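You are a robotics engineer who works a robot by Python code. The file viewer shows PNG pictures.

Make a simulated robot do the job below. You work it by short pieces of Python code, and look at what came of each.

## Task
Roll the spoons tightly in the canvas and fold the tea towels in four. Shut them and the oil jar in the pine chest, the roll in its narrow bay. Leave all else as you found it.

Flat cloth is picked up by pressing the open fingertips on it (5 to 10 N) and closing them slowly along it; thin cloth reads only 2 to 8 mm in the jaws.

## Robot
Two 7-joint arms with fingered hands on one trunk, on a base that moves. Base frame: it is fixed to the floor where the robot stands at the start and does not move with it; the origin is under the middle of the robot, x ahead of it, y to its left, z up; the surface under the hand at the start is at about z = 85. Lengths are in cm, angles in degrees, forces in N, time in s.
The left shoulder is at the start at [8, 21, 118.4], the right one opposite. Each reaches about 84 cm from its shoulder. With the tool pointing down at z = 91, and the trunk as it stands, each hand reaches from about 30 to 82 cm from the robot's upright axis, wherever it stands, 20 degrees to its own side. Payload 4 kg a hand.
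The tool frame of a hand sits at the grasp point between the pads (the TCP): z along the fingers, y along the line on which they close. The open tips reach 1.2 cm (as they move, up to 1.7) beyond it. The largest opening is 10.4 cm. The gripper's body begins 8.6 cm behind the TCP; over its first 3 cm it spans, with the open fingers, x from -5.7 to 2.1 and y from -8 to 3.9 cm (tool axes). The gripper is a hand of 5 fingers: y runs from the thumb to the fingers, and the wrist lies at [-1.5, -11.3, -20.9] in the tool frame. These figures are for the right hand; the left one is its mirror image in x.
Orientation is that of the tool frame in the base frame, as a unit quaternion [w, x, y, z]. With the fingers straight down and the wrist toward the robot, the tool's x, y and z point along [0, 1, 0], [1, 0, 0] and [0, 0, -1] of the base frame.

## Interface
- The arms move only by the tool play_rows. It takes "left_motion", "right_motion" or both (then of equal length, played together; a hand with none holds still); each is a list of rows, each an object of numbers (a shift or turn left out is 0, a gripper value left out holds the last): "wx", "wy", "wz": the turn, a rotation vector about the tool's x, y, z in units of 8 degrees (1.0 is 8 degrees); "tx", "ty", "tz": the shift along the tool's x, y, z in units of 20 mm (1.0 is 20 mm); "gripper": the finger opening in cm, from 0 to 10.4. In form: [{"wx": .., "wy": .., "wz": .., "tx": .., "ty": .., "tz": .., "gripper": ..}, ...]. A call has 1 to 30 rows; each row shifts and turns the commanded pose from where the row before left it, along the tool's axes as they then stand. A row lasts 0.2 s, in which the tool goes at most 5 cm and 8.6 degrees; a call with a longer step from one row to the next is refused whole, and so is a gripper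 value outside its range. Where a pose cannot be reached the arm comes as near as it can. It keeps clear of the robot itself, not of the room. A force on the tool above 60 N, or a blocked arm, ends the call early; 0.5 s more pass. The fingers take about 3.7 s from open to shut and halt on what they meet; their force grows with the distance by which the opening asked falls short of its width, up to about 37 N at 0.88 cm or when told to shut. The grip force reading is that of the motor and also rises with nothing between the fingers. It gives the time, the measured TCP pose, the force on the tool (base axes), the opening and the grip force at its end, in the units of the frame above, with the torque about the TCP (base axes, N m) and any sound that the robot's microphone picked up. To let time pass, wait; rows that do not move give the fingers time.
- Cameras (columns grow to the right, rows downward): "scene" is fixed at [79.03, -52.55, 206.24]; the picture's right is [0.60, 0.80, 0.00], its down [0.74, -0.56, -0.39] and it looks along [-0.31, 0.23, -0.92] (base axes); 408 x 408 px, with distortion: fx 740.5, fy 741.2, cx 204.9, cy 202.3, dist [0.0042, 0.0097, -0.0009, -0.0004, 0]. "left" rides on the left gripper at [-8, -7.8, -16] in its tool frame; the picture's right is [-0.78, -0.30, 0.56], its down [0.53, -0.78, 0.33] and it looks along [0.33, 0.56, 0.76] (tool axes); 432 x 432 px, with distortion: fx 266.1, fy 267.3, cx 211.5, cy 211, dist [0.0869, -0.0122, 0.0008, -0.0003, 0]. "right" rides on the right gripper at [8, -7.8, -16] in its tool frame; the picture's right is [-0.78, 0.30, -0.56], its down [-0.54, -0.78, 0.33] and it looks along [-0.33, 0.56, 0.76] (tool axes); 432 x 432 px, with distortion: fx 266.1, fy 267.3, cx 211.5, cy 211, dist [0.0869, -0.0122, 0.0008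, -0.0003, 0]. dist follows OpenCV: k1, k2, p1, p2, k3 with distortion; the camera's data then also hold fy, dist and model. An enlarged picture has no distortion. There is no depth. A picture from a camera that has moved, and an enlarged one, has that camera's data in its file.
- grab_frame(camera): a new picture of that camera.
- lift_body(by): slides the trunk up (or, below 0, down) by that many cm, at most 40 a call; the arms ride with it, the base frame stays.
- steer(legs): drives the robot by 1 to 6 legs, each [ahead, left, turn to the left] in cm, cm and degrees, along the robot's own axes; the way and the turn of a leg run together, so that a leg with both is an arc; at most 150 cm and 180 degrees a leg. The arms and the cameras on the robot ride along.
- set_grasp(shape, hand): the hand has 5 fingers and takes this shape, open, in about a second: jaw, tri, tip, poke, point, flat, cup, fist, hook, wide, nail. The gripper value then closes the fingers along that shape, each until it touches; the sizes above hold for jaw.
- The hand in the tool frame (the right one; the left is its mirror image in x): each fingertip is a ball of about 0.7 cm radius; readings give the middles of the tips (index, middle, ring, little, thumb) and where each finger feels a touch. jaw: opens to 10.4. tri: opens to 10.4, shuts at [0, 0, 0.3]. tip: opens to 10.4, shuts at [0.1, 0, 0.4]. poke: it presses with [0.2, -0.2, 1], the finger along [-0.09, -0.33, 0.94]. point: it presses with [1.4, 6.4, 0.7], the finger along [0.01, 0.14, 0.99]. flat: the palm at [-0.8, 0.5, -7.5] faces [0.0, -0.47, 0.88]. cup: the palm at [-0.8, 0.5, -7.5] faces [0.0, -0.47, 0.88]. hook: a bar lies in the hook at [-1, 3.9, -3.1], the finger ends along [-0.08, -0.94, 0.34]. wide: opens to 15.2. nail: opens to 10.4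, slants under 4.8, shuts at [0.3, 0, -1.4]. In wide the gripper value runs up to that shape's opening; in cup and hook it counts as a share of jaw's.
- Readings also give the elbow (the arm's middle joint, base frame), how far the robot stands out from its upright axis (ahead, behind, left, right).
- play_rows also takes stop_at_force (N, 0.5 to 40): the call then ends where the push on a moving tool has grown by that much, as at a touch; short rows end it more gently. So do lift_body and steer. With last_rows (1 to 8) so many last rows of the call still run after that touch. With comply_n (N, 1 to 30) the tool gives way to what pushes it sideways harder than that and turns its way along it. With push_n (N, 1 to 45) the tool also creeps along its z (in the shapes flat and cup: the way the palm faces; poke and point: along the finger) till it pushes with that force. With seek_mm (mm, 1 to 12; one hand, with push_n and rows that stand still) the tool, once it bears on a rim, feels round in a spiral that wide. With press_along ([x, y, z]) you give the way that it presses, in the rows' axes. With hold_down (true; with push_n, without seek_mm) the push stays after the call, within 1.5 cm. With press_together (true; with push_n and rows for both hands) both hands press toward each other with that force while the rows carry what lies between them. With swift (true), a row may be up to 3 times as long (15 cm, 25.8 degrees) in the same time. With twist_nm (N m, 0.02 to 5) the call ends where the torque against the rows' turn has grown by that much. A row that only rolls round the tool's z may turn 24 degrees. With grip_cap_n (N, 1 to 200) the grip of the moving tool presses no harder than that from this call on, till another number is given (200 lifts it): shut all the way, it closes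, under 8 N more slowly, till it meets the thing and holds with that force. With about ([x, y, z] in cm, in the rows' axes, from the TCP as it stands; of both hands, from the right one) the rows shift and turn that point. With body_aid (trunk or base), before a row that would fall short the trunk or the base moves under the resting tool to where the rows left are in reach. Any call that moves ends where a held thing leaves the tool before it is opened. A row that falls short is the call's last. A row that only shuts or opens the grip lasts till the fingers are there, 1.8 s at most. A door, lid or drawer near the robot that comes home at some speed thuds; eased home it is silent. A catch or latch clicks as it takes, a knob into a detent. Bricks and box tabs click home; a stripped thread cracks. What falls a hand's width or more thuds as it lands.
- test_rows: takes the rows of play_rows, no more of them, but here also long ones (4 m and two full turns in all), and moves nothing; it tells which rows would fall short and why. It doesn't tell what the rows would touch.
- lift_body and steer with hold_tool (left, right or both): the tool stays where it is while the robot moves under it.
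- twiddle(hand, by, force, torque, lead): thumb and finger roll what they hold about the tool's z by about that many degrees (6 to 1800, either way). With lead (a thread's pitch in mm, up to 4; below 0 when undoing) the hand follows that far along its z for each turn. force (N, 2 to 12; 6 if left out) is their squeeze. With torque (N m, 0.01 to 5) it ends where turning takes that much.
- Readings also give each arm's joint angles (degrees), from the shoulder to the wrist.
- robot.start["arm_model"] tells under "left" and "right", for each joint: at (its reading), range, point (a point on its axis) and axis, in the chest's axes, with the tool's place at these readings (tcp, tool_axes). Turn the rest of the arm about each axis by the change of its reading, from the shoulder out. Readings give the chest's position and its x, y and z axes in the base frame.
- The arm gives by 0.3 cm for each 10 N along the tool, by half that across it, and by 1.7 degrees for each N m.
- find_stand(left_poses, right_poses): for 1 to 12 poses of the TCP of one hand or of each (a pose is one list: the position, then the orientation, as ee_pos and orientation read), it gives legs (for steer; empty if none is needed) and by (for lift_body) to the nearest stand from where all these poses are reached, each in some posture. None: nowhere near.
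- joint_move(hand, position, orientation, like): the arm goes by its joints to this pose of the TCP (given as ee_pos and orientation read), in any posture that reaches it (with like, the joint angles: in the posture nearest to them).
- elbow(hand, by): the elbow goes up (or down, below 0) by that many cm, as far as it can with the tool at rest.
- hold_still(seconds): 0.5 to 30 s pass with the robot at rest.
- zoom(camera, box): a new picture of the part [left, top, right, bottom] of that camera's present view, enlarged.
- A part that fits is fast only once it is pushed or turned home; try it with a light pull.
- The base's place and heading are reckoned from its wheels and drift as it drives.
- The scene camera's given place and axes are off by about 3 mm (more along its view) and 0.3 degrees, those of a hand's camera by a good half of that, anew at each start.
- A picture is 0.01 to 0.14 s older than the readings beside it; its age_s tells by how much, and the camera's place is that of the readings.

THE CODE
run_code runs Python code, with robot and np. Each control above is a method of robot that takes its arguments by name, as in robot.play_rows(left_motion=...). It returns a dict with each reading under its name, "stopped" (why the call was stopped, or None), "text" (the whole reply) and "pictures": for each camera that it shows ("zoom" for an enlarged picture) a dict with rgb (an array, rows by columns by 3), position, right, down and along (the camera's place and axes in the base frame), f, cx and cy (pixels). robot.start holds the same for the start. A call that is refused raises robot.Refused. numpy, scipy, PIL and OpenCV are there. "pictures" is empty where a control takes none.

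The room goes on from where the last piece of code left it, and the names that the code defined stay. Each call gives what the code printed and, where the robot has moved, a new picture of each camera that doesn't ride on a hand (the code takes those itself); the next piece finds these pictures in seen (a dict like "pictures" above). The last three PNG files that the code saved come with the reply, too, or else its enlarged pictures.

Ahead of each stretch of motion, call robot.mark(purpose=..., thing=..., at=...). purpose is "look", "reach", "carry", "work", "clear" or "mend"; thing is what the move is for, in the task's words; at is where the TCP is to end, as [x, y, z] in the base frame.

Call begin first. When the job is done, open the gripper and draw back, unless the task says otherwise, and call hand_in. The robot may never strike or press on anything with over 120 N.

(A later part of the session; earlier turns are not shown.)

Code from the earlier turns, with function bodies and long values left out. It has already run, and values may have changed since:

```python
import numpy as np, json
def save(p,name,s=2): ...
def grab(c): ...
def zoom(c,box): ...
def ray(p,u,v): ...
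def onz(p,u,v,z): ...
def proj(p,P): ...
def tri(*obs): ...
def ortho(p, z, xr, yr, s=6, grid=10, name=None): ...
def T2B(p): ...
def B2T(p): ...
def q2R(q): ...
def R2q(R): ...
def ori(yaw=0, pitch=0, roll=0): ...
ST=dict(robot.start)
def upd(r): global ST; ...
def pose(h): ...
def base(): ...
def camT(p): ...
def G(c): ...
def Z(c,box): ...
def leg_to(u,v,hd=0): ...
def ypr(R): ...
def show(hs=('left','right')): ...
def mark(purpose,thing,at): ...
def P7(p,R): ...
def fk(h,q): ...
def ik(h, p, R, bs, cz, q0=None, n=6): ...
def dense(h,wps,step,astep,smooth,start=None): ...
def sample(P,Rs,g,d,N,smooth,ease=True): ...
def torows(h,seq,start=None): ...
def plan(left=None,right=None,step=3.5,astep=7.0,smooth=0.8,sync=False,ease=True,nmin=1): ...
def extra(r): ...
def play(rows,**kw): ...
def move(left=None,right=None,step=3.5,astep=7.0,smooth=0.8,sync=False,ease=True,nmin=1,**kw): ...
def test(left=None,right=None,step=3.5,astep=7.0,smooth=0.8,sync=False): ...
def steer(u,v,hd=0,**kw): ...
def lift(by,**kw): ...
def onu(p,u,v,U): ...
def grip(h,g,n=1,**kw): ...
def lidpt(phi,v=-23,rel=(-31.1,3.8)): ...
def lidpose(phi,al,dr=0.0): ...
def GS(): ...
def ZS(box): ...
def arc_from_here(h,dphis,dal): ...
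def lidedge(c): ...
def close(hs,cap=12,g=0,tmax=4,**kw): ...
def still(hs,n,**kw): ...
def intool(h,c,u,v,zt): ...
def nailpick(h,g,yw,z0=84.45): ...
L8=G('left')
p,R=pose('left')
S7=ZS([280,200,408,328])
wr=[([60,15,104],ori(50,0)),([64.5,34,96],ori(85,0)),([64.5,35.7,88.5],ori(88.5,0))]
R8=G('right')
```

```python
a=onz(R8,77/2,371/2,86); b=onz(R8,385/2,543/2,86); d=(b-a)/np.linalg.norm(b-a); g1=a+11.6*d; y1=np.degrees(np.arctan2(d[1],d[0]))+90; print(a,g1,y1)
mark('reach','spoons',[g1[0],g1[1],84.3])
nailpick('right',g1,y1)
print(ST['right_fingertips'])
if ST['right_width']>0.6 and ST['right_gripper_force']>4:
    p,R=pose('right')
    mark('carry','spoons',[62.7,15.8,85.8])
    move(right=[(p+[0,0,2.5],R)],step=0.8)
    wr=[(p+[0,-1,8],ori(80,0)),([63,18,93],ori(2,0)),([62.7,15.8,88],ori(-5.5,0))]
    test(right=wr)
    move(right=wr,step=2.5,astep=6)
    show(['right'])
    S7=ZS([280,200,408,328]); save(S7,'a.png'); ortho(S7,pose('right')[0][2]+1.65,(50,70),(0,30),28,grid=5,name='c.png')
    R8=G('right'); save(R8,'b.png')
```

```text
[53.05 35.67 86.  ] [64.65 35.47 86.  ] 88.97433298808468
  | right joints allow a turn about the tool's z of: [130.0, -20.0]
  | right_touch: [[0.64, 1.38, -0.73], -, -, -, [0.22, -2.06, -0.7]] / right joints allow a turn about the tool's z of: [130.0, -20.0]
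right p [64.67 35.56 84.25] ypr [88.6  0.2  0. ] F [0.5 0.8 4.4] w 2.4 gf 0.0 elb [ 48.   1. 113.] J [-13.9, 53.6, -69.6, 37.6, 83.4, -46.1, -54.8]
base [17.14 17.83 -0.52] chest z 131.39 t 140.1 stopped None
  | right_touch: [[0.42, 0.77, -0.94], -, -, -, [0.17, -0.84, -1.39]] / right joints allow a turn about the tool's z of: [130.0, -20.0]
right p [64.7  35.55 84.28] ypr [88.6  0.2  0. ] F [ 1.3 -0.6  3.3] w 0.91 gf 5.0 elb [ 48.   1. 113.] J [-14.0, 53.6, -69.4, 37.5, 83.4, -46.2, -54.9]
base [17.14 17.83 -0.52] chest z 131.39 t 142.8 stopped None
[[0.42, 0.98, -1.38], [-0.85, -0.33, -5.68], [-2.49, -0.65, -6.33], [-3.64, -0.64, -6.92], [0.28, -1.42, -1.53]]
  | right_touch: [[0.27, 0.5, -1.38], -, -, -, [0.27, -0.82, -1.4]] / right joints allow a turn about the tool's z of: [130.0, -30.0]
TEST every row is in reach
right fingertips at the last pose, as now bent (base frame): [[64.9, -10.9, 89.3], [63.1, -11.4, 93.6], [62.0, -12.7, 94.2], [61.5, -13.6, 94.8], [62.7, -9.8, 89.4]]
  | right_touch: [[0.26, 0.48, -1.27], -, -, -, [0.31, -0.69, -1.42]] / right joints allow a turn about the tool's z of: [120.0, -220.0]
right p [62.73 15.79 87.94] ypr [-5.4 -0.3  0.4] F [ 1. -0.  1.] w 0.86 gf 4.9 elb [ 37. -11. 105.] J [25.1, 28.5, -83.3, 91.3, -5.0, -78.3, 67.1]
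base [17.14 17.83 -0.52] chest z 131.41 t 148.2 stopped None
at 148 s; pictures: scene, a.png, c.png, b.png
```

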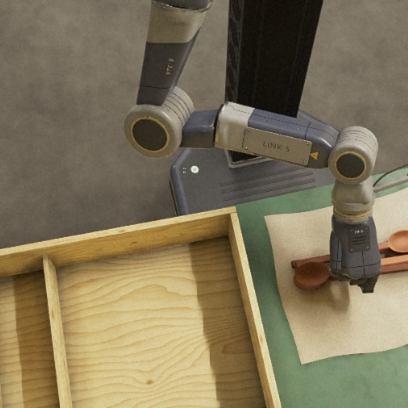

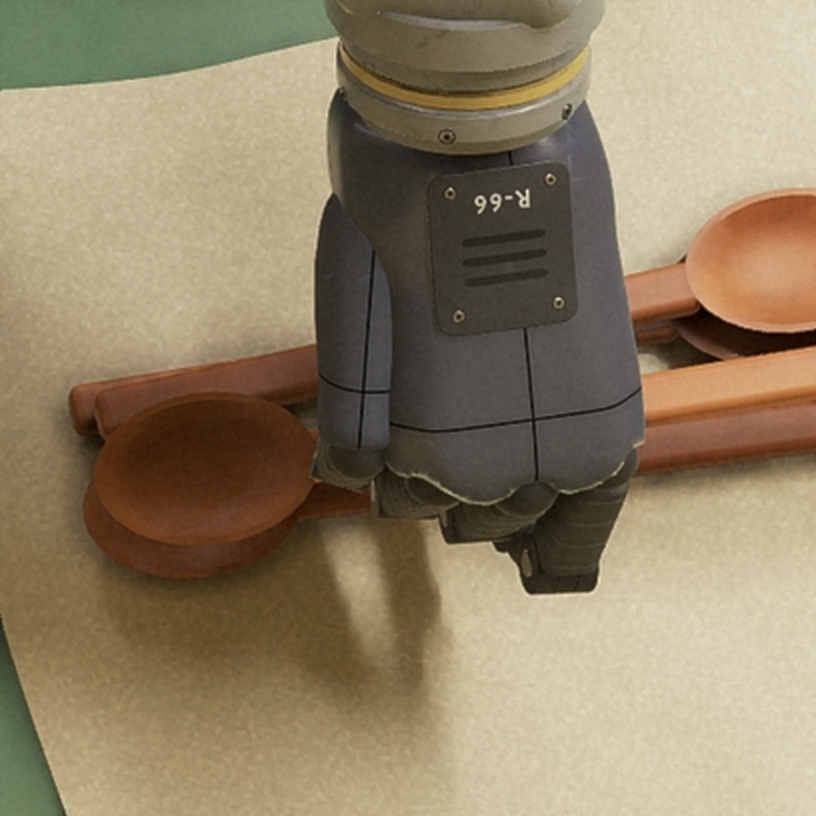

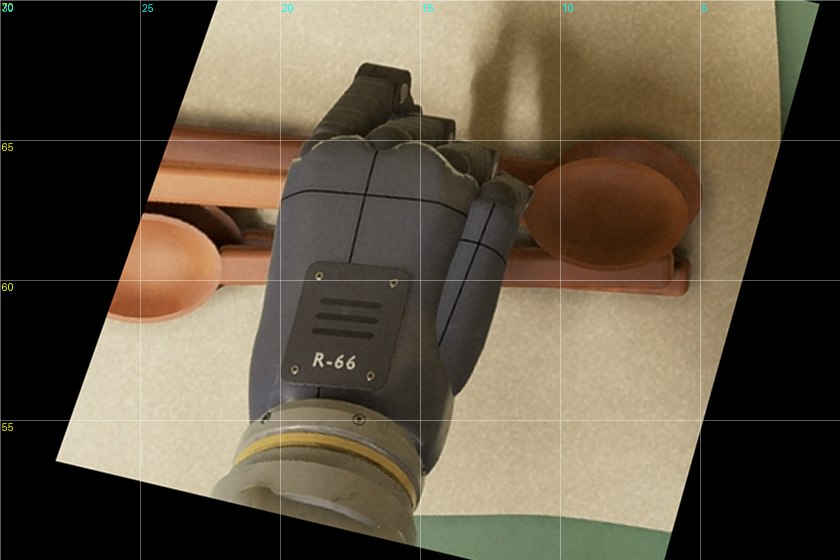

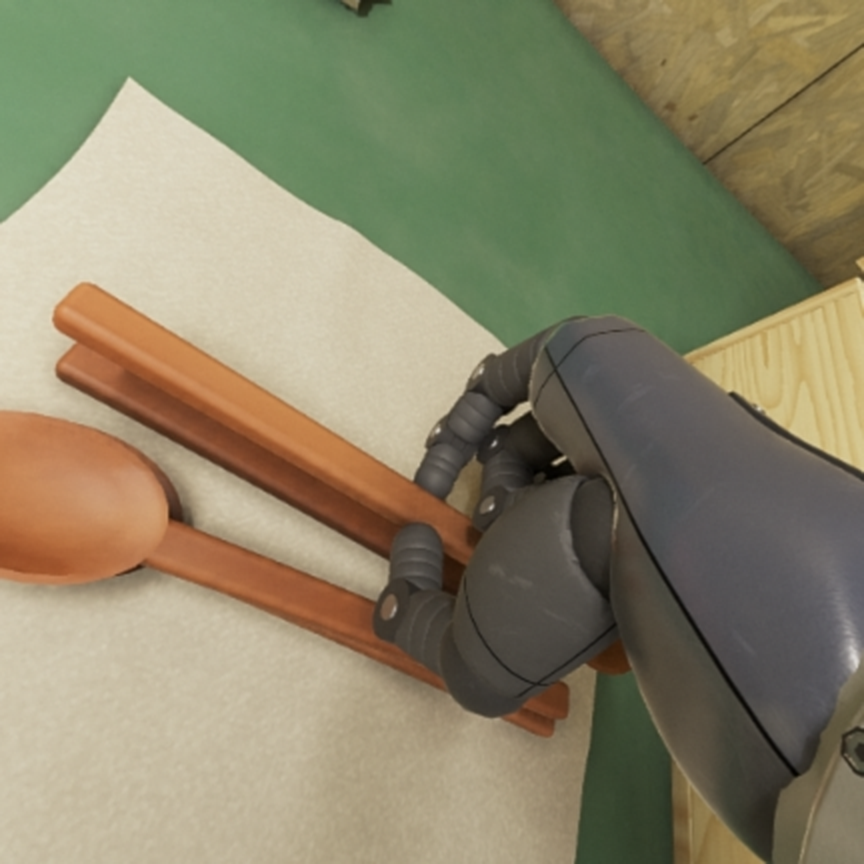

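```python
move(right=[([62.8,15.9,86.3],ori(-5.7,0))],step=0.7)
show(['right'])
R8=G('right'); save(R8,'b.png')
```

```text
| right_touch: [[0.32, 0.48, -1.23], -, -, -, [0.26, -0.77, -1.41]] / right joints allow a turn about the tool's z of: [130.0, -210.0]
right p [62.81 15.9  86.3 ] ypr [-5.8  0.3 -0.4] F [-0.7  0.1  0.1] w 0.86 gf 5.1 elb [ 37. -11. 105.] J [24.0, 27.6, -83.7, 88.3, -7.2, -76.5, 68.8]
base [17.14 17.83 -0.52] chest z 131.41 t 149.3 stopped None
at 149 s; pictures: scene, b.png
```

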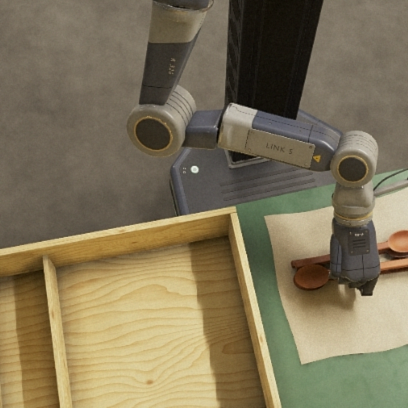

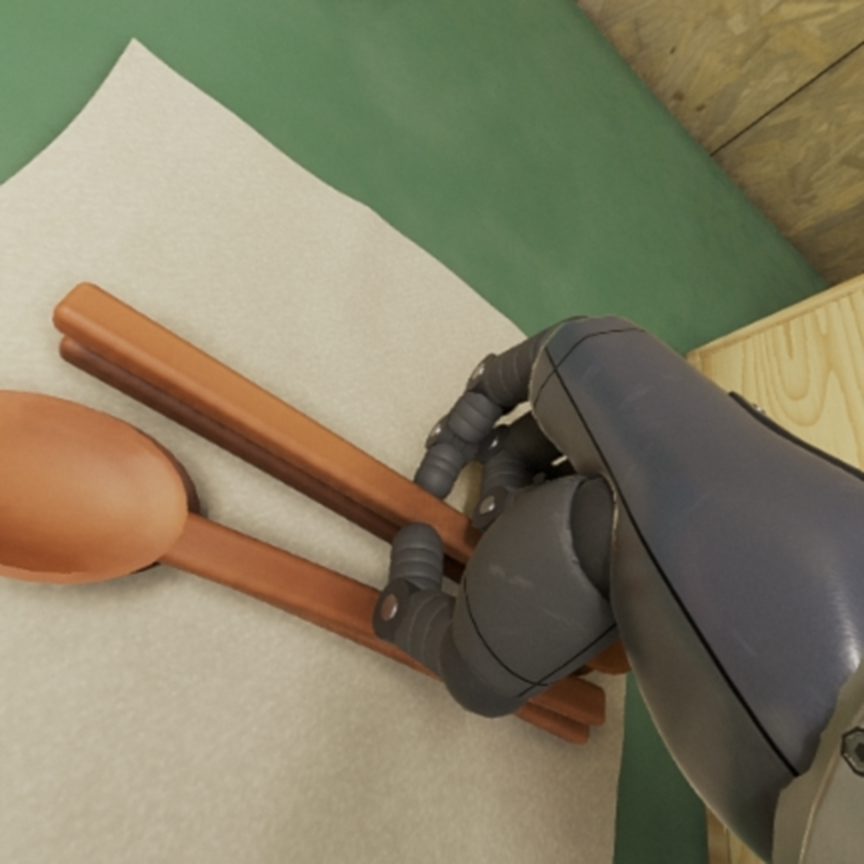

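```python
p,R=pose('right')
move(right=[(p+[0,0,-0.25],R)],step=0.7)
grip('right',1.7,2)
mark('clear','spoons',[71,8.5,95])
move(right=[(p+[0.3,0,3.5],R),([70,8.5,95],ori(0,4,6))],step=2.5)
upd(robot.set_grasp(shape='jaw',hand='right')); upd(robot.set_grasp(shape='jaw',hand='left'))
show()
S7=ZS([280,200,408,328]); save(S7,'a.png')
R8=G('right'); save(R8,'b.png'); ortho(R8,85.2,(45,85),(0,40),20,grid=5,name='c.png')
test(left=[([66,38,100],ori(0,4,-6),2.6),([73.4,26.5,90],ori(0,4,-6)),([73.4,26.5,86.4],ori(0,4,-6))],right=[([71,8.5,94],ori(0,4,6),2.6),([73.1,8.5,90],ori(0,4,6)),([73.1,8.5,86.4],ori(0,4,6))],sync=True)
```

```text
| right_touch: [[0.3, 0.56, -1.2], -, -, -, [0.18, -1.05, -1.43]] / right joints allow a turn about the tool's z of: [130.0, -210.0]
  | right_touch: [-, -, -, -, [0.07, -3.11, -1.02]] / right joints allow a turn about the tool's z of: [130.0, -210.0]
  | right joints allow a turn about the tool's z of: [140.0, -200.0]
left p [ 55.89  58.   105.92] ypr [-19.8   0.    0.1] F [-0.9 -0.4  1.7] w 9.49 gf 0.1 elb [ 16.  67. 126.] J [105.2, 78.7, -91.8, 108.1, 90.6, -56.4, -20.1]
right p [70.01  8.43 94.92] ypr [0.1 3.8 6. ] F [-0.9 -0.6  0.4] w 9.9 gf 0.0 elb [ 37. -17. 107.] J [41.0, 37.3, -79.4, 96.3, 12.4, -68.2, 48.2]
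base [17.14 17.83 -0.52] chest z 131.41 t 155.1 stopped None
TEST every row is in reach
left fingertips at the last pose, as now bent (base frame): [[82.8, -8.2, 86.7], [83.6, -6.7, 86.4], [84.2, -5.2, 86.6], [84.7, -3.4, 88.3], [72.3, -2.9, 86.0]]
right fingertips at the last pose, as now bent (base frame): [[76.0, -23.3, 86.5], [75.4, -24.9, 86.3], [74.9, -26.4, 86.4], [73.8, -27.9, 88.2], [65.1, -19.2, 85.7]]
at 156 s; pictures: scene, a.png, b.png, c.png
```

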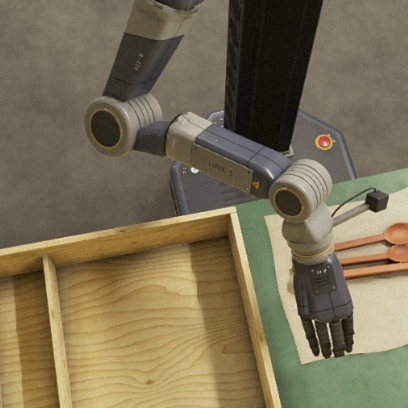

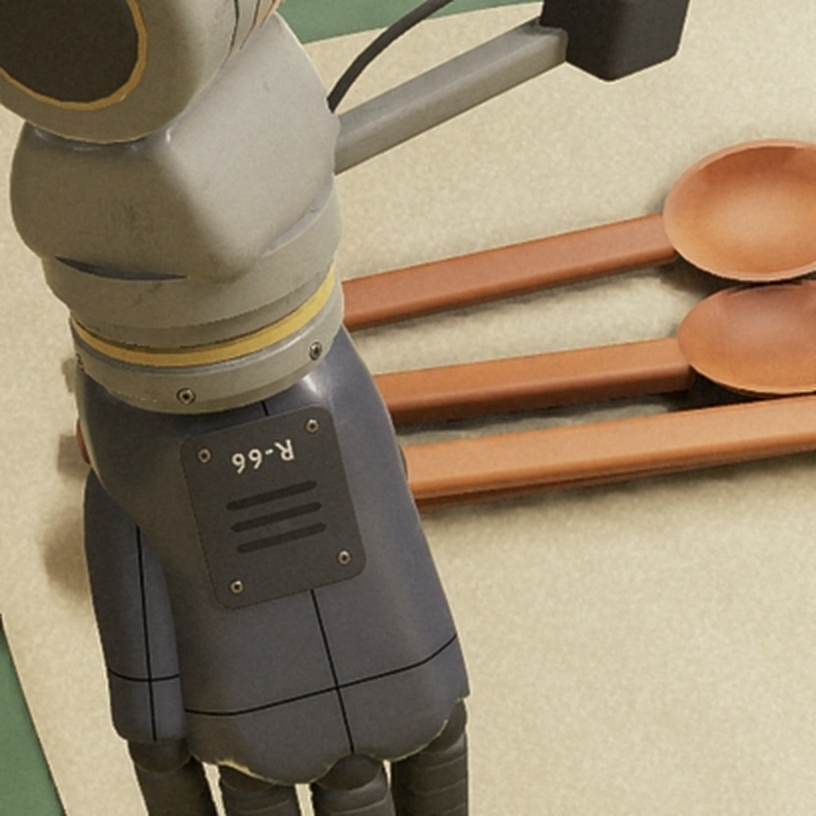

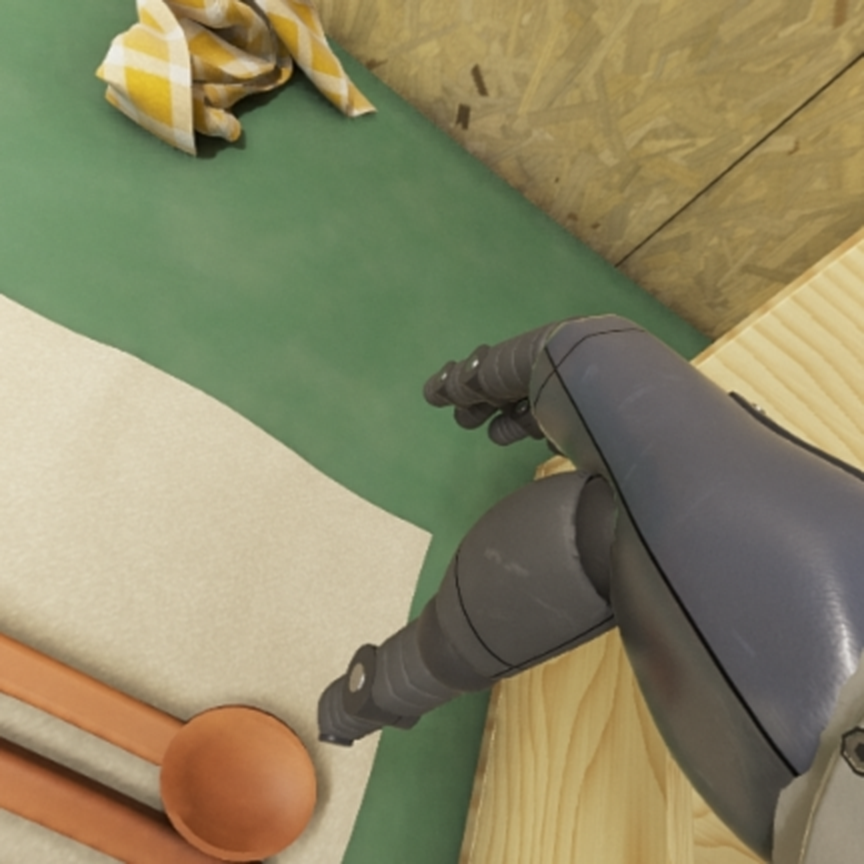

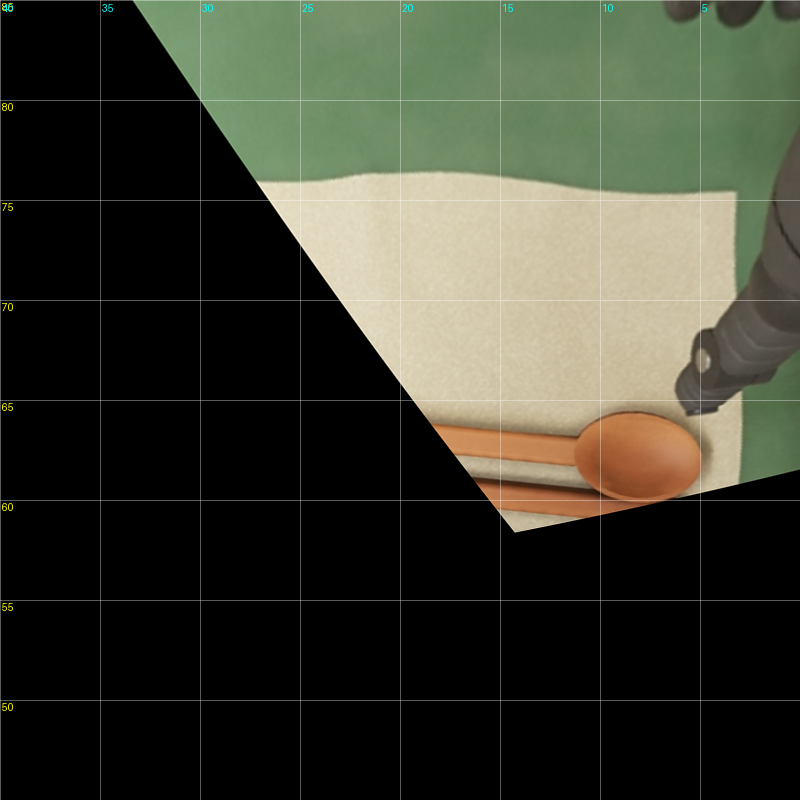

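```python
a=onz(S7,665/2,238/2,86.3); b=onz(S7,345/2,303/2,86.3); d=(a-b)/np.linalg.norm(a-b); gc=a-4.6*d; yc=np.degrees(np.arctan2(d[1],d[0]))-90; print(a,b,gc,yc)
print('A',onz(S7,680/2,358/2,86.3),onz(S7,380/2,393/2,86.3))
print('D',onz(S7,810/2,420/2,87.4),onz(S7,412/2,470/2,87.4))
upd(robot.set_grasp(shape='nail',hand='left'))
wl=[([57,35,99],ori(-5,0),2.3),([gc[0],gc[1]+2,93],ori(yc,0)),([gc[0],gc[1],89.5],ori(yc,0))]
test(left=wl+[([gc[0],gc[1],84.5],ori(yc,0))])
```

```text
[58.13 23.02 86.3 ] [57.91 14.05 86.3 ] [58.02 18.42 86.3 ] -1.4028419720367111
A [61.47 22.31 86.3 ] [60.56 14.2  86.3 ]
D [64.2  24.72 87.4 ] [63.09 14.1  87.4 ]
TEST every row is in reach
left fingertips at the last pose, as now bent (base frame): [[65.7, -8.9, 84.4], [60.5, -5.5, 88.9], [60.8, -3.9, 89.7], [61.2, -2.7, 90.5], [55.0, -3.9, 84.4]]
at 157 s; pictures: scene
```

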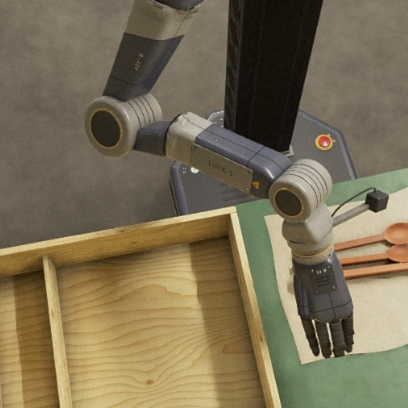

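```python
mark('mend','spoons',[gc[0],gc[1],89.5])
move(left=wl,step=3.2)
show()
L8=G('left'); save(L8,'a.png'); ortho(L8,86.3,(48,78),(0,35),24,grid=5,name='b.png')
```

```text
| left joints allow a turn about the tool's z of: [70.0, -50.0]
left p [57.99 18.38 89.63] ypr [-1.7 -0.2 -0. ] F [-1.9  0.8  0.9] w 2.37 gf 0.0 elb [ 39.  49. 107.] J [30.4, 34.1, -98.5, 101.0, -1.2, -82.5, 72.5]
right p [70.02  8.31 94.91] ypr [0.1 3.9 6.1] F [-0.4 -0.4  0.8] w 9.9 gf 0.0 elb [ 37. -17. 107.] J [41.1, 37.3, -79.4, 96.4, 12.4, -68.3, 48.2]
base [17.14 17.83 -0.52] chest z 131.39 t 161.0 stopped None
at 161 s; pictures: scene, a.png, b.png
```

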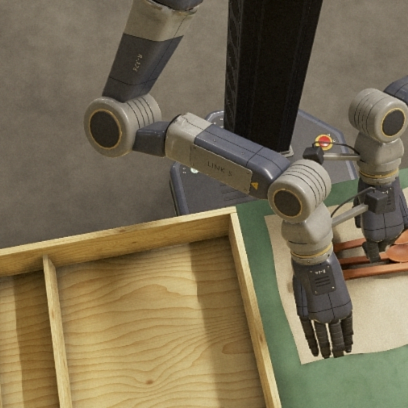

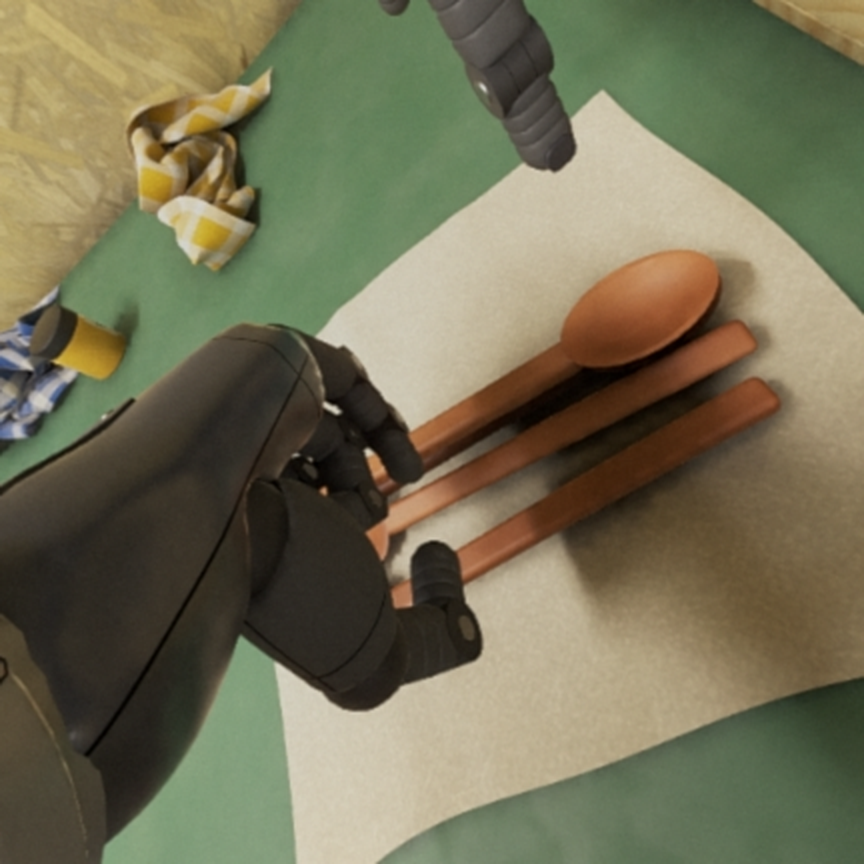

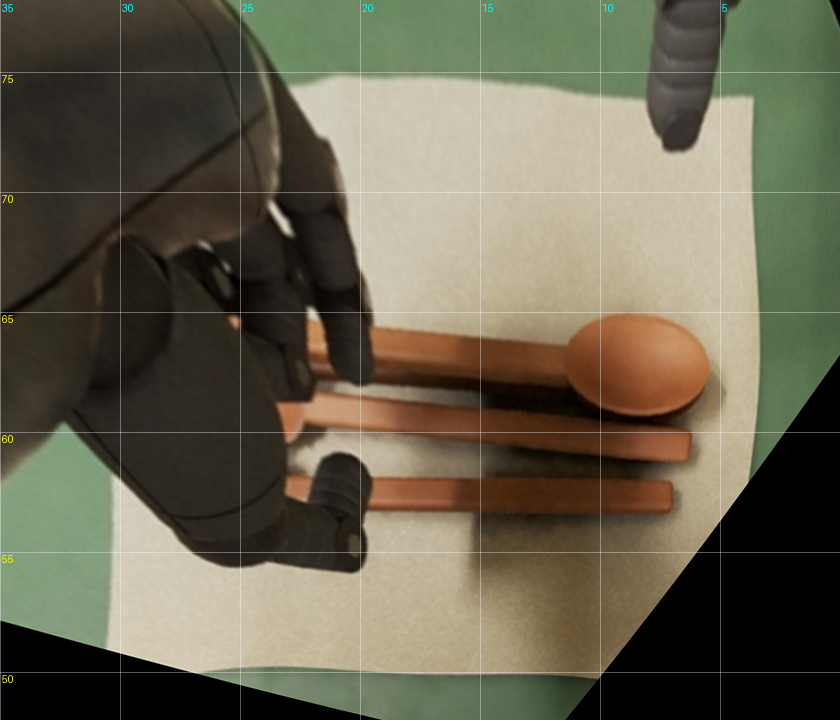

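```python
a=onz(L8,765/2,389/2,86.3); b=onz(L8,462/2,558/2,86.3); d=(b-a)/np.linalg.norm(b-a); gc=a+11.6*d; yc=np.degrees(np.arctan2(d[1],d[0]))-90; print(a,gc,yc)
mark('mend','spoons',[gc[0],gc[1],84.6])
move(left=[([gc[0]-0.2,gc[1],87],ori(yc,0),2.0),([gc[0]-0.2,gc[1],84.9],ori(yc,0))],step=0.9)
show(['left'])
r=still('left',4,push_n=3.5); show(['left']); print(ST['left_fingertips'])
L8=G('left'); save(L8,'a.png')
```

```text
[57.38  7.1  86.3 ] [57.66 18.69 86.3 ] -1.3900291635342654
  | left_touch: [[0.04, 3.38, -1.26], -, -, -, -] / left joints allow a turn about the tool's z of: [70.0, -90.0]
left p [57.5  18.69 85.12] ypr [-1.2  0.4 -0.2] F [-0.4 -0.5  5.1] w 1.98 gf 0.1 elb [ 37.  49. 106.] J [34.5, 30.8, -104.8, 95.1, -6.5, -75.4, 75.9]
base [17.14 17.83 -0.52] chest z 131.4 t 162.7 stopped None
  | left_touch: [[0.06, 3.46, -1.38], -, -, -, -] / left joints allow a turn about the tool's z of: [70.0, -80.0]
left p [57.51 18.69 85.11] ypr [-1.2  0.4 -0.1] F [-0.5 -0.9  3.8] w 1.96 gf 0.0 elb [ 37.  49. 106.] J [34.5, 30.8, -104.8, 95.2, -6.4, -75.5, 75.8]
base [17.14 17.83 -0.52] chest z 131.39 t 163.8 stopped None
[[-0.25, 1.74, -1.4], [0.87, -0.4, -4.7], [2.55, -0.72, -5.53], [3.62, -0.83, -6.23], [-0.23, -1.87, -1.5]]
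at 164 s; pictures: scene, a.png
```

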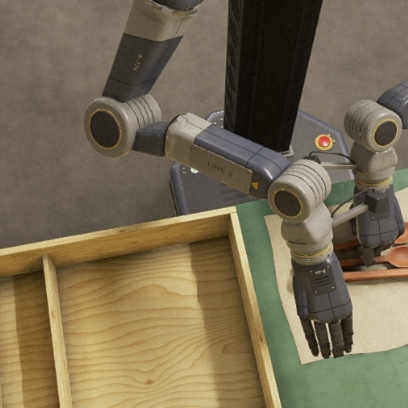

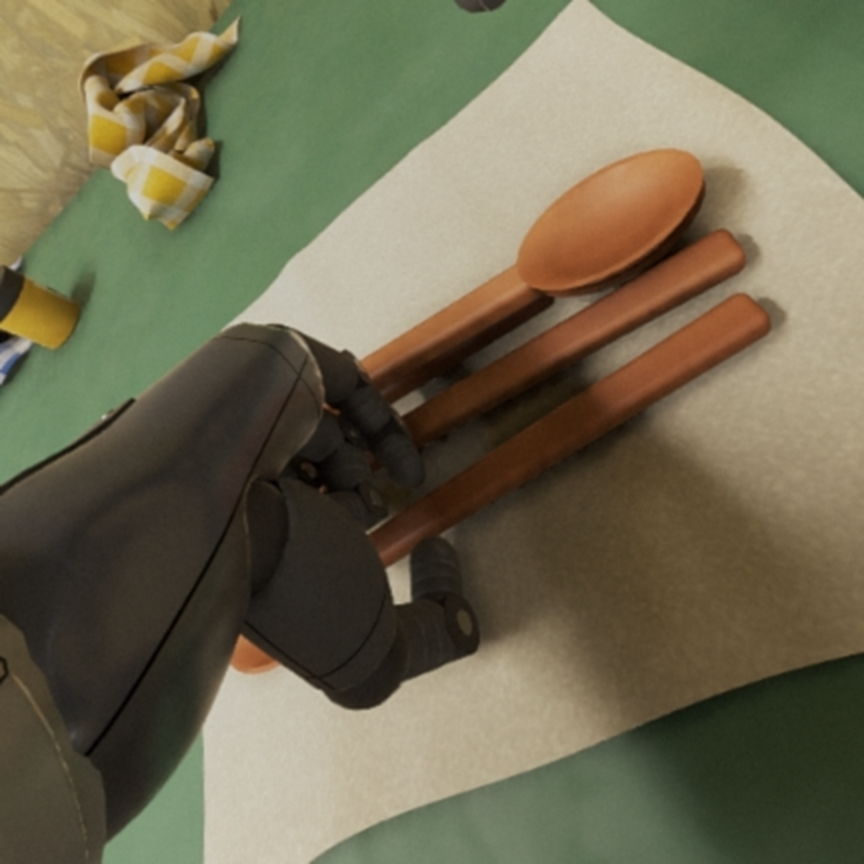

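```python
p,R=pose('left')
move(left=[(p+[-0.1,0,0.2],R),(p+[-1.3,0,0.15],R),(p+[-1.5,0,-0.4],R)],step=0.4,smooth=0.3)
r=still('left',3,push_n=3.5); show(['left'])
L8=G('left'); save(L8,'a.png')
```

```text
| left joints allow a turn about the tool's z of: [80.0, -70.0]
  | left joints allow a turn about the tool's z of: [80.0, -80.0]
left p [55.9  18.66 84.43] ypr [-1.2  0.1 -0.1] F [-0.5 -0.6  1.4] w 1.93 gf 0.1 elb [ 36.  49. 106.] J [36.8, 29.4, -108.7, 96.0, -8.5, -75.9, 77.4]
base [17.14 17.83 -0.52] chest z 131.39 t 166.3 stopped None
at 166 s; pictures: scene, a.png
```

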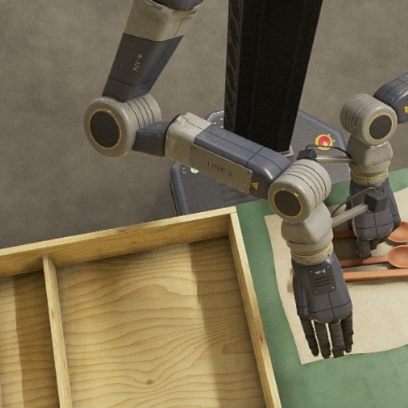

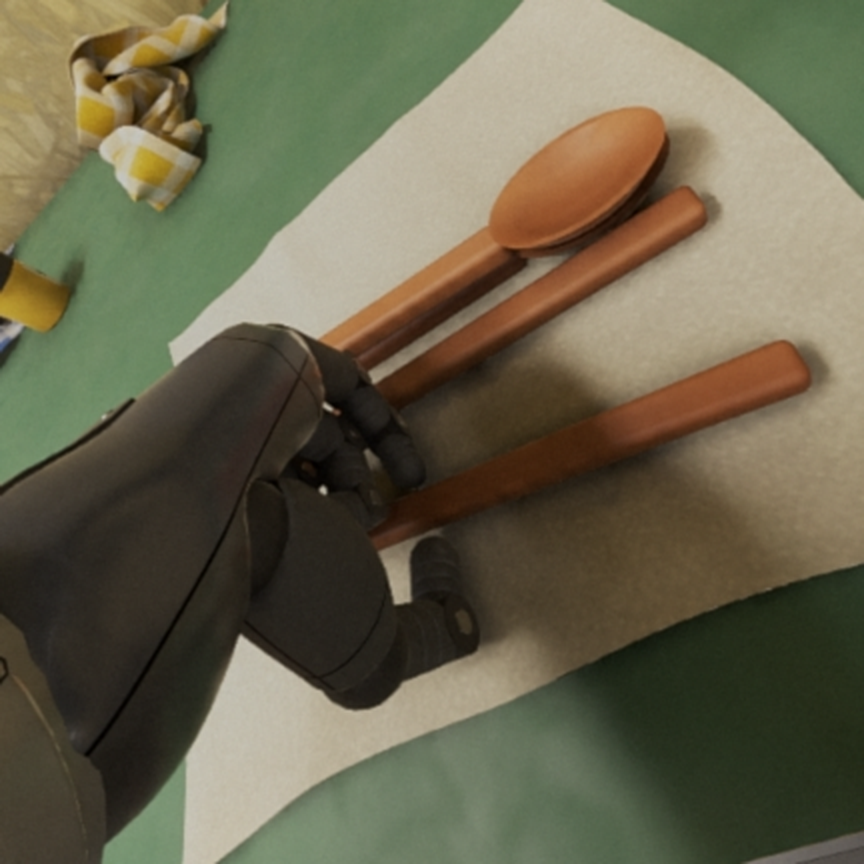

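```python
r=upd(robot.play_rows(left_motion=[dict(tz=0.04,gripper=0)]+[dict(gripper=0)]*9,grip_cap_n=5)); extra(r); show(['left'])
if ST['left_width']>0.6 and ST['left_gripper_force']>4:
    p,R=pose('left')
    move(left=[(p+[0,0,4.5],R)],step=0.8)
    show(['left'])
L8=G('left'); save(L8,'a.png'); ortho(L8,86.3,(48,78),(0,35),24,grid=5,name='b.png')
S7=ZS([320,210,408,298]); save(S7,'c.png')
```

```text
| left_touch: [[-0.23, 0.57, -1.27], -, -, -, [-0.36, -0.83, -1.39]] / left joints allow a turn about the tool's z of: [80.0, -80.0]
left p [55.89 18.66 84.41] ypr [-1.2  0.1 -0.1] F [-0.7 -0.2  2.2] w 0.86 gf 5.1 elb [ 36.  49. 106.] J [36.9, 29.4, -108.7, 96.0, -8.5, -75.8, 77.4]
base [17.14 17.83 -0.52] chest z 131.39 t 169.1 stopped None
  | left_touch: [[-0.22, 0.5, -1.19], -, -, -, [-0.36, -0.8, -1.41]] / left joints allow a turn about the tool's z of: [70.0, -50.0]
left p [55.91 18.67 88.84] ypr [-1.2  0.1 -0.1] F [-0.3 -0.3  1.6] w 0.84 gf 5.7 elb [ 37.  49. 106.] J [35.1, 30.4, -103.8, 103.0, -5.9, -83.0, 73.2]
base [17.14 17.83 -0.52] chest z 131.39 t 171.0 stopped None
at 171 s; pictures: scene, a.png, b.png, c.png
```

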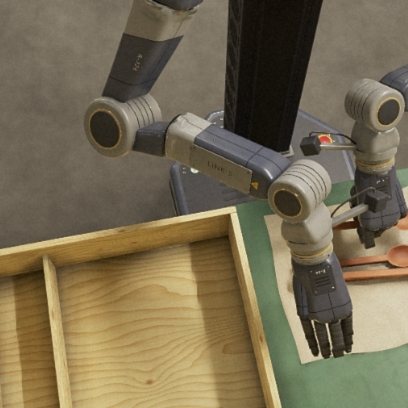

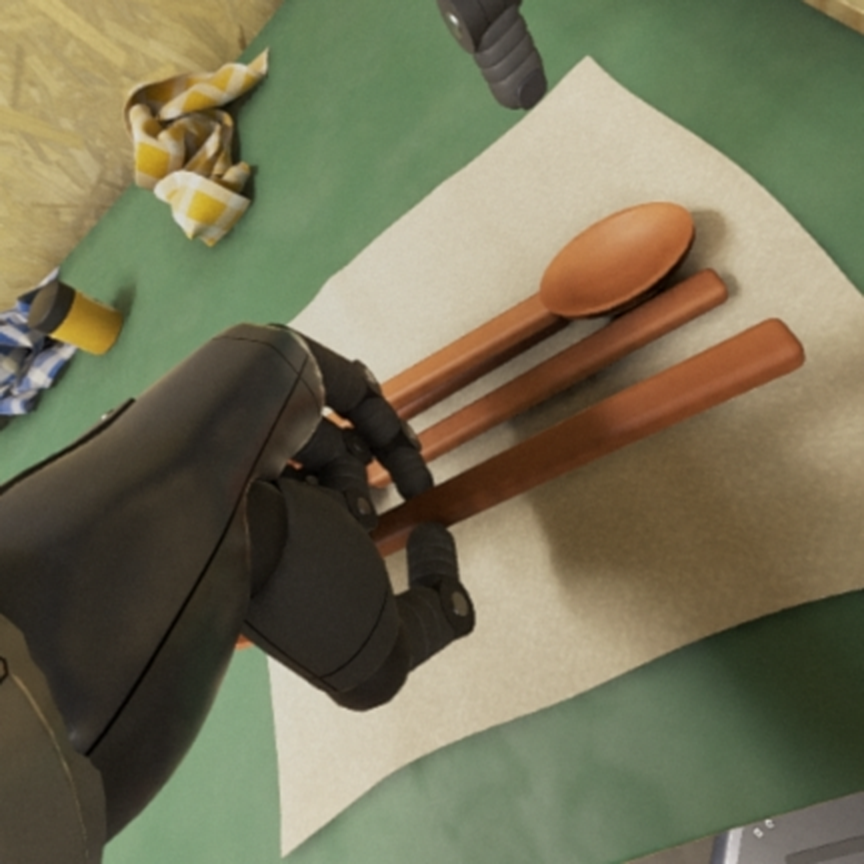

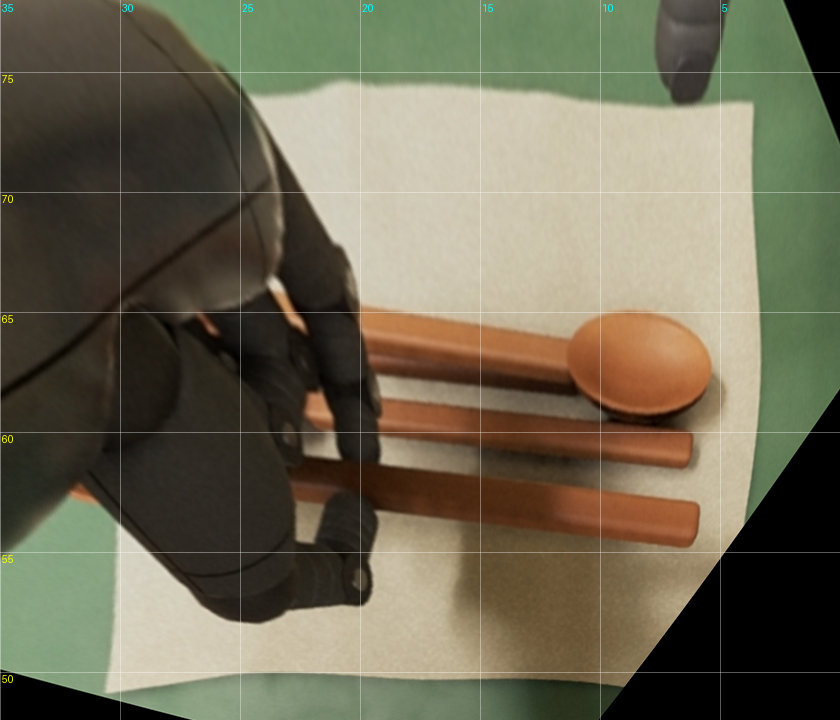

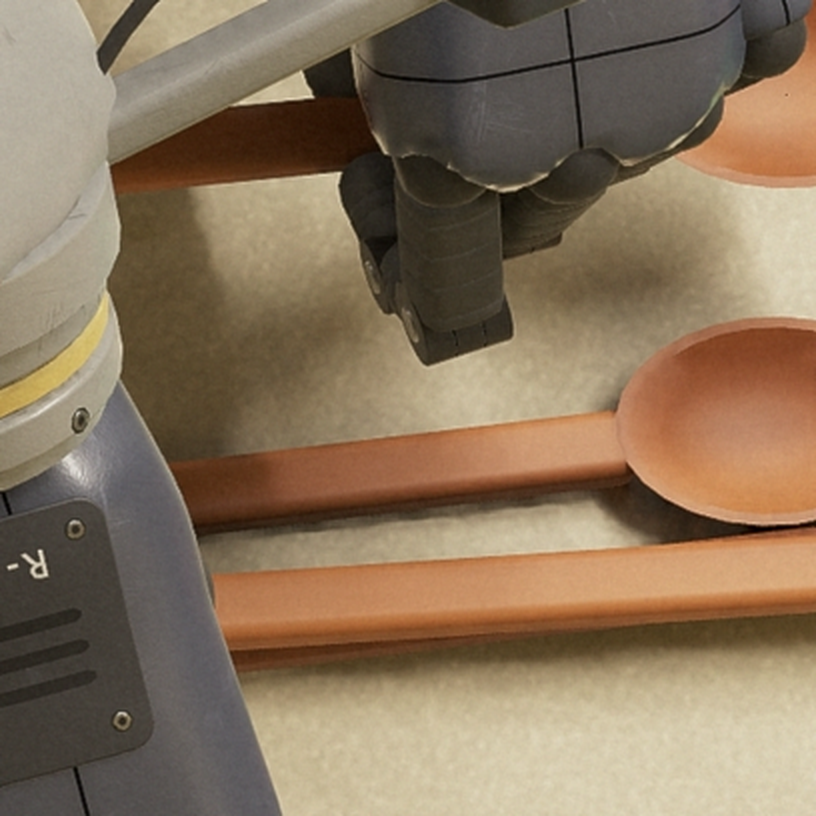

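```python
e=intool('left',L8,788/2,335/2,-1.65); m=intool('left',L8,440/2,494/2,-1.65); off=np.degrees(np.arctan2(m[1]-e[1],m[0]-e[0])); print(e,m,off)
print('A bowl',onz(S7,770/2,420/2,86.4),'D',onz(S7,810/2,570/2,87.3),'D bowl',onz(L8,617/2,258/2,87.6))
yw=1.0+off
mark('mend','spoons',[61.6,18.6,86.5])
wl=[([61.0,18.6,89.0],ori(yw,0)),([61.6,18.6,88.0],ori(yw,0)),([61.6,18.6,86.55],ori(yw,0))]
test(left=wl,step=1.2)
move(left=wl,step=1.2)
show(['left'])
L8=G('left'); save(L8,'a.png')
S7=ZS([320,210,408,298]); save(S7,'c.png')
```

```text
[-11.61  -1.28  -1.65] [-1.47 -0.   -1.65] 7.165329365521261
A bowl [62.   25.03 86.4 ] D [65.11 24.47 87.3 ] D bowl [61.71  8.33 87.6 ]
TEST every row is in reach
left fingertips at the last pose, as now bent (base frame): [[64.8, -8.4, 87.8], [63.8, -6.8, 92.2], [64.0, -5.2, 92.9], [64.3, -4.0, 93.4], [62.5, -7.7, 88.1]]
  | left_touch: [[-0.34, 0.71, -1.01], -, -, -, [-0.43, -0.82, -1.37]] / left joints allow a turn about the tool's z of: [70.0, -50.0]
left p [61.58 18.56 86.57] ypr [ 8.4 -0.2 -0. ] F [-1.2 -0.6  3.7] w 0.85 gf 5.3 elb [ 39.  46. 106.] J [21.7, 31.5, -88.2, 89.2, -4.5, -81.2, 77.8]
base [17.14 17.83 -0.52] chest z 131.35 t 173.0 stopped None
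at 173 s; pictures: scene, a.png, c.png
```

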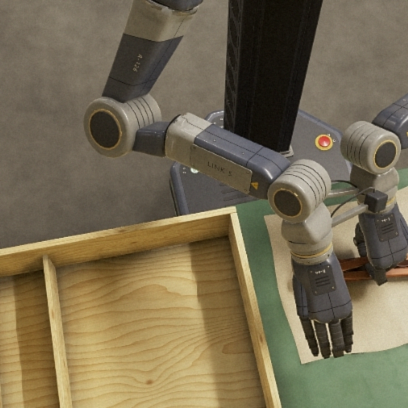

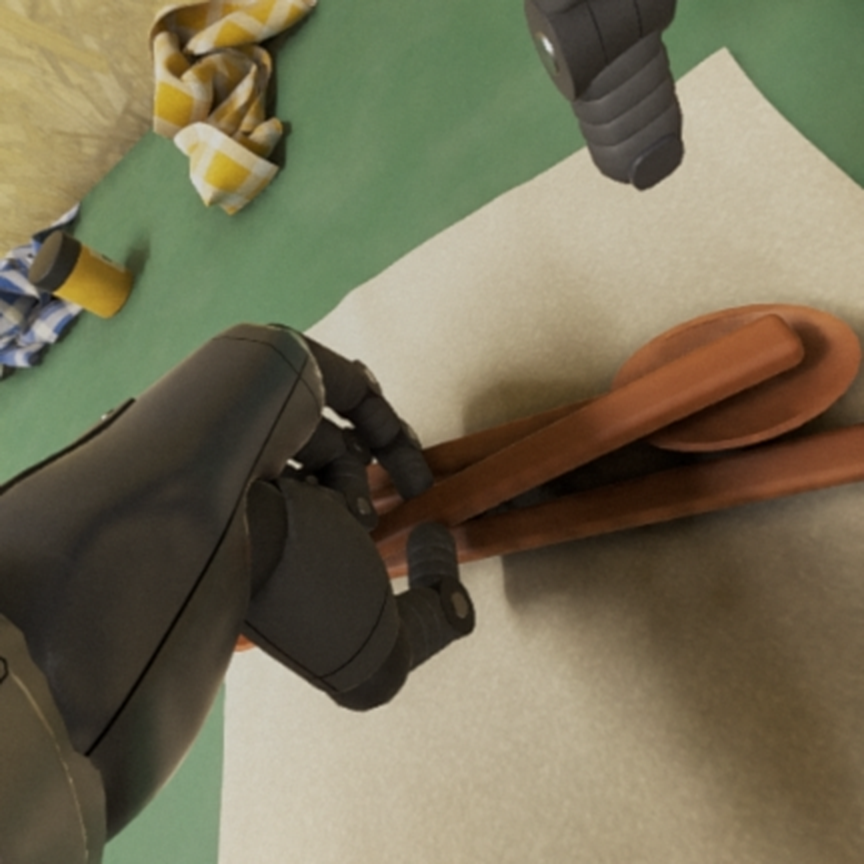

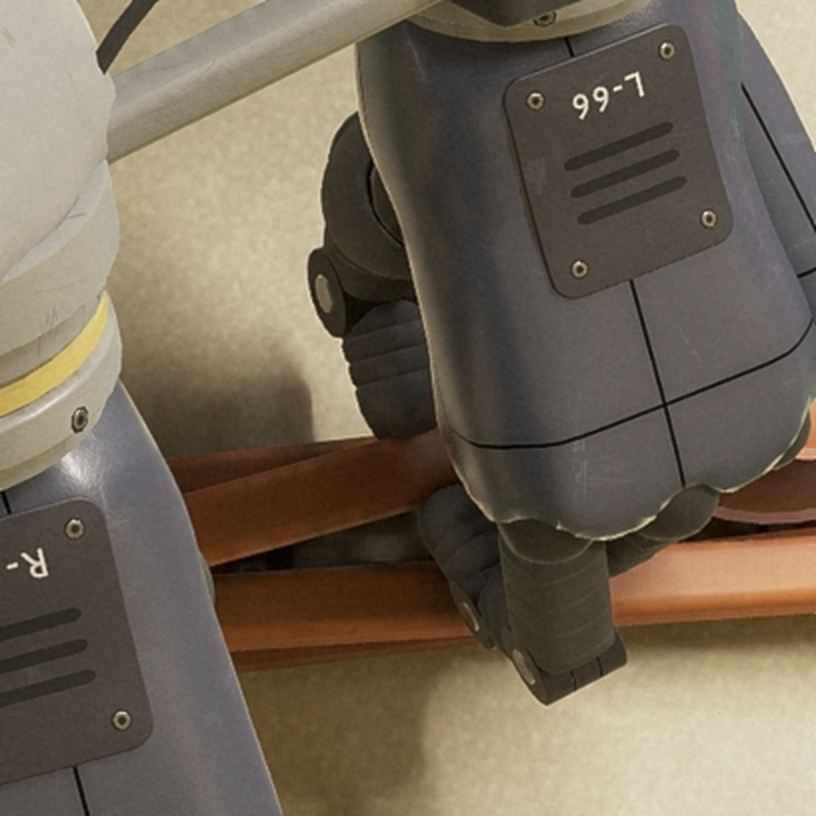

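```python
r=upd(robot.play_rows(left_motion=[dict(tz=-0.12),dict(tz=0),dict(ty=-0.1,gripper=1.6),dict(ty=-0.08),dict(tz=0),dict(tz=0)])); extra(r); show(['left'])
p,R=pose('left')
mark('clear','spoons',[71,27,95])
move(left=[(p+[0,0,3.5],R),([66,25,94],ori(2,2,-3)),([71,27,95],ori(0,4,-6))],step=2.2)
upd(robot.set_grasp(shape='jaw',hand='left'))
show()
L8=G('left'); save(L8,'a.png'); ortho(L8,85.15,(48,80),(0,35),24,grid=5,name='b.png')
S7=ZS([280,200,408,328]); save(S7,'c.png')
```

```text
| left joints allow a turn about the tool's z of: [70.0, -50.0]
left p [61.31 18.57 86.77] ypr [ 8.2 -0.2 -0. ] F [ 0.3 -1.4  1.5] w 1.65 gf 0.0 elb [ 39.  46. 106.] J [22.0, 31.3, -88.4, 89.9, -4.7, -81.8, 77.6]
base [17.14 17.83 -0.52] chest z 131.35 t 174.7 stopped None
  | left joints allow a turn about the tool's z of: [190.0, -140.0]
left p [70.83 26.95 94.96] ypr [ 0.1  4.1 -5.9] F [-1.3  0.1  1.3] w 9.71 gf 0.0 elb [ 39.  54. 109.] J [41.2, 43.2, -84.5, 95.3, 14.7, -66.8, 54.6]
right p [70.02  8.35 94.92] ypr [0.1 3.9 6.1] F [ 0.4 -0.7 -0.1] w 9.9 gf 0.1 elb [ 37. -16. 107.] J [41.2, 37.2, -79.5, 96.4, 12.3, -68.2, 48.2]
base [17.14 17.83 -0.52] chest z 131.45 t 178.6 stopped None
at 179 s; pictures: scene, a.png, b.png, c.png
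```

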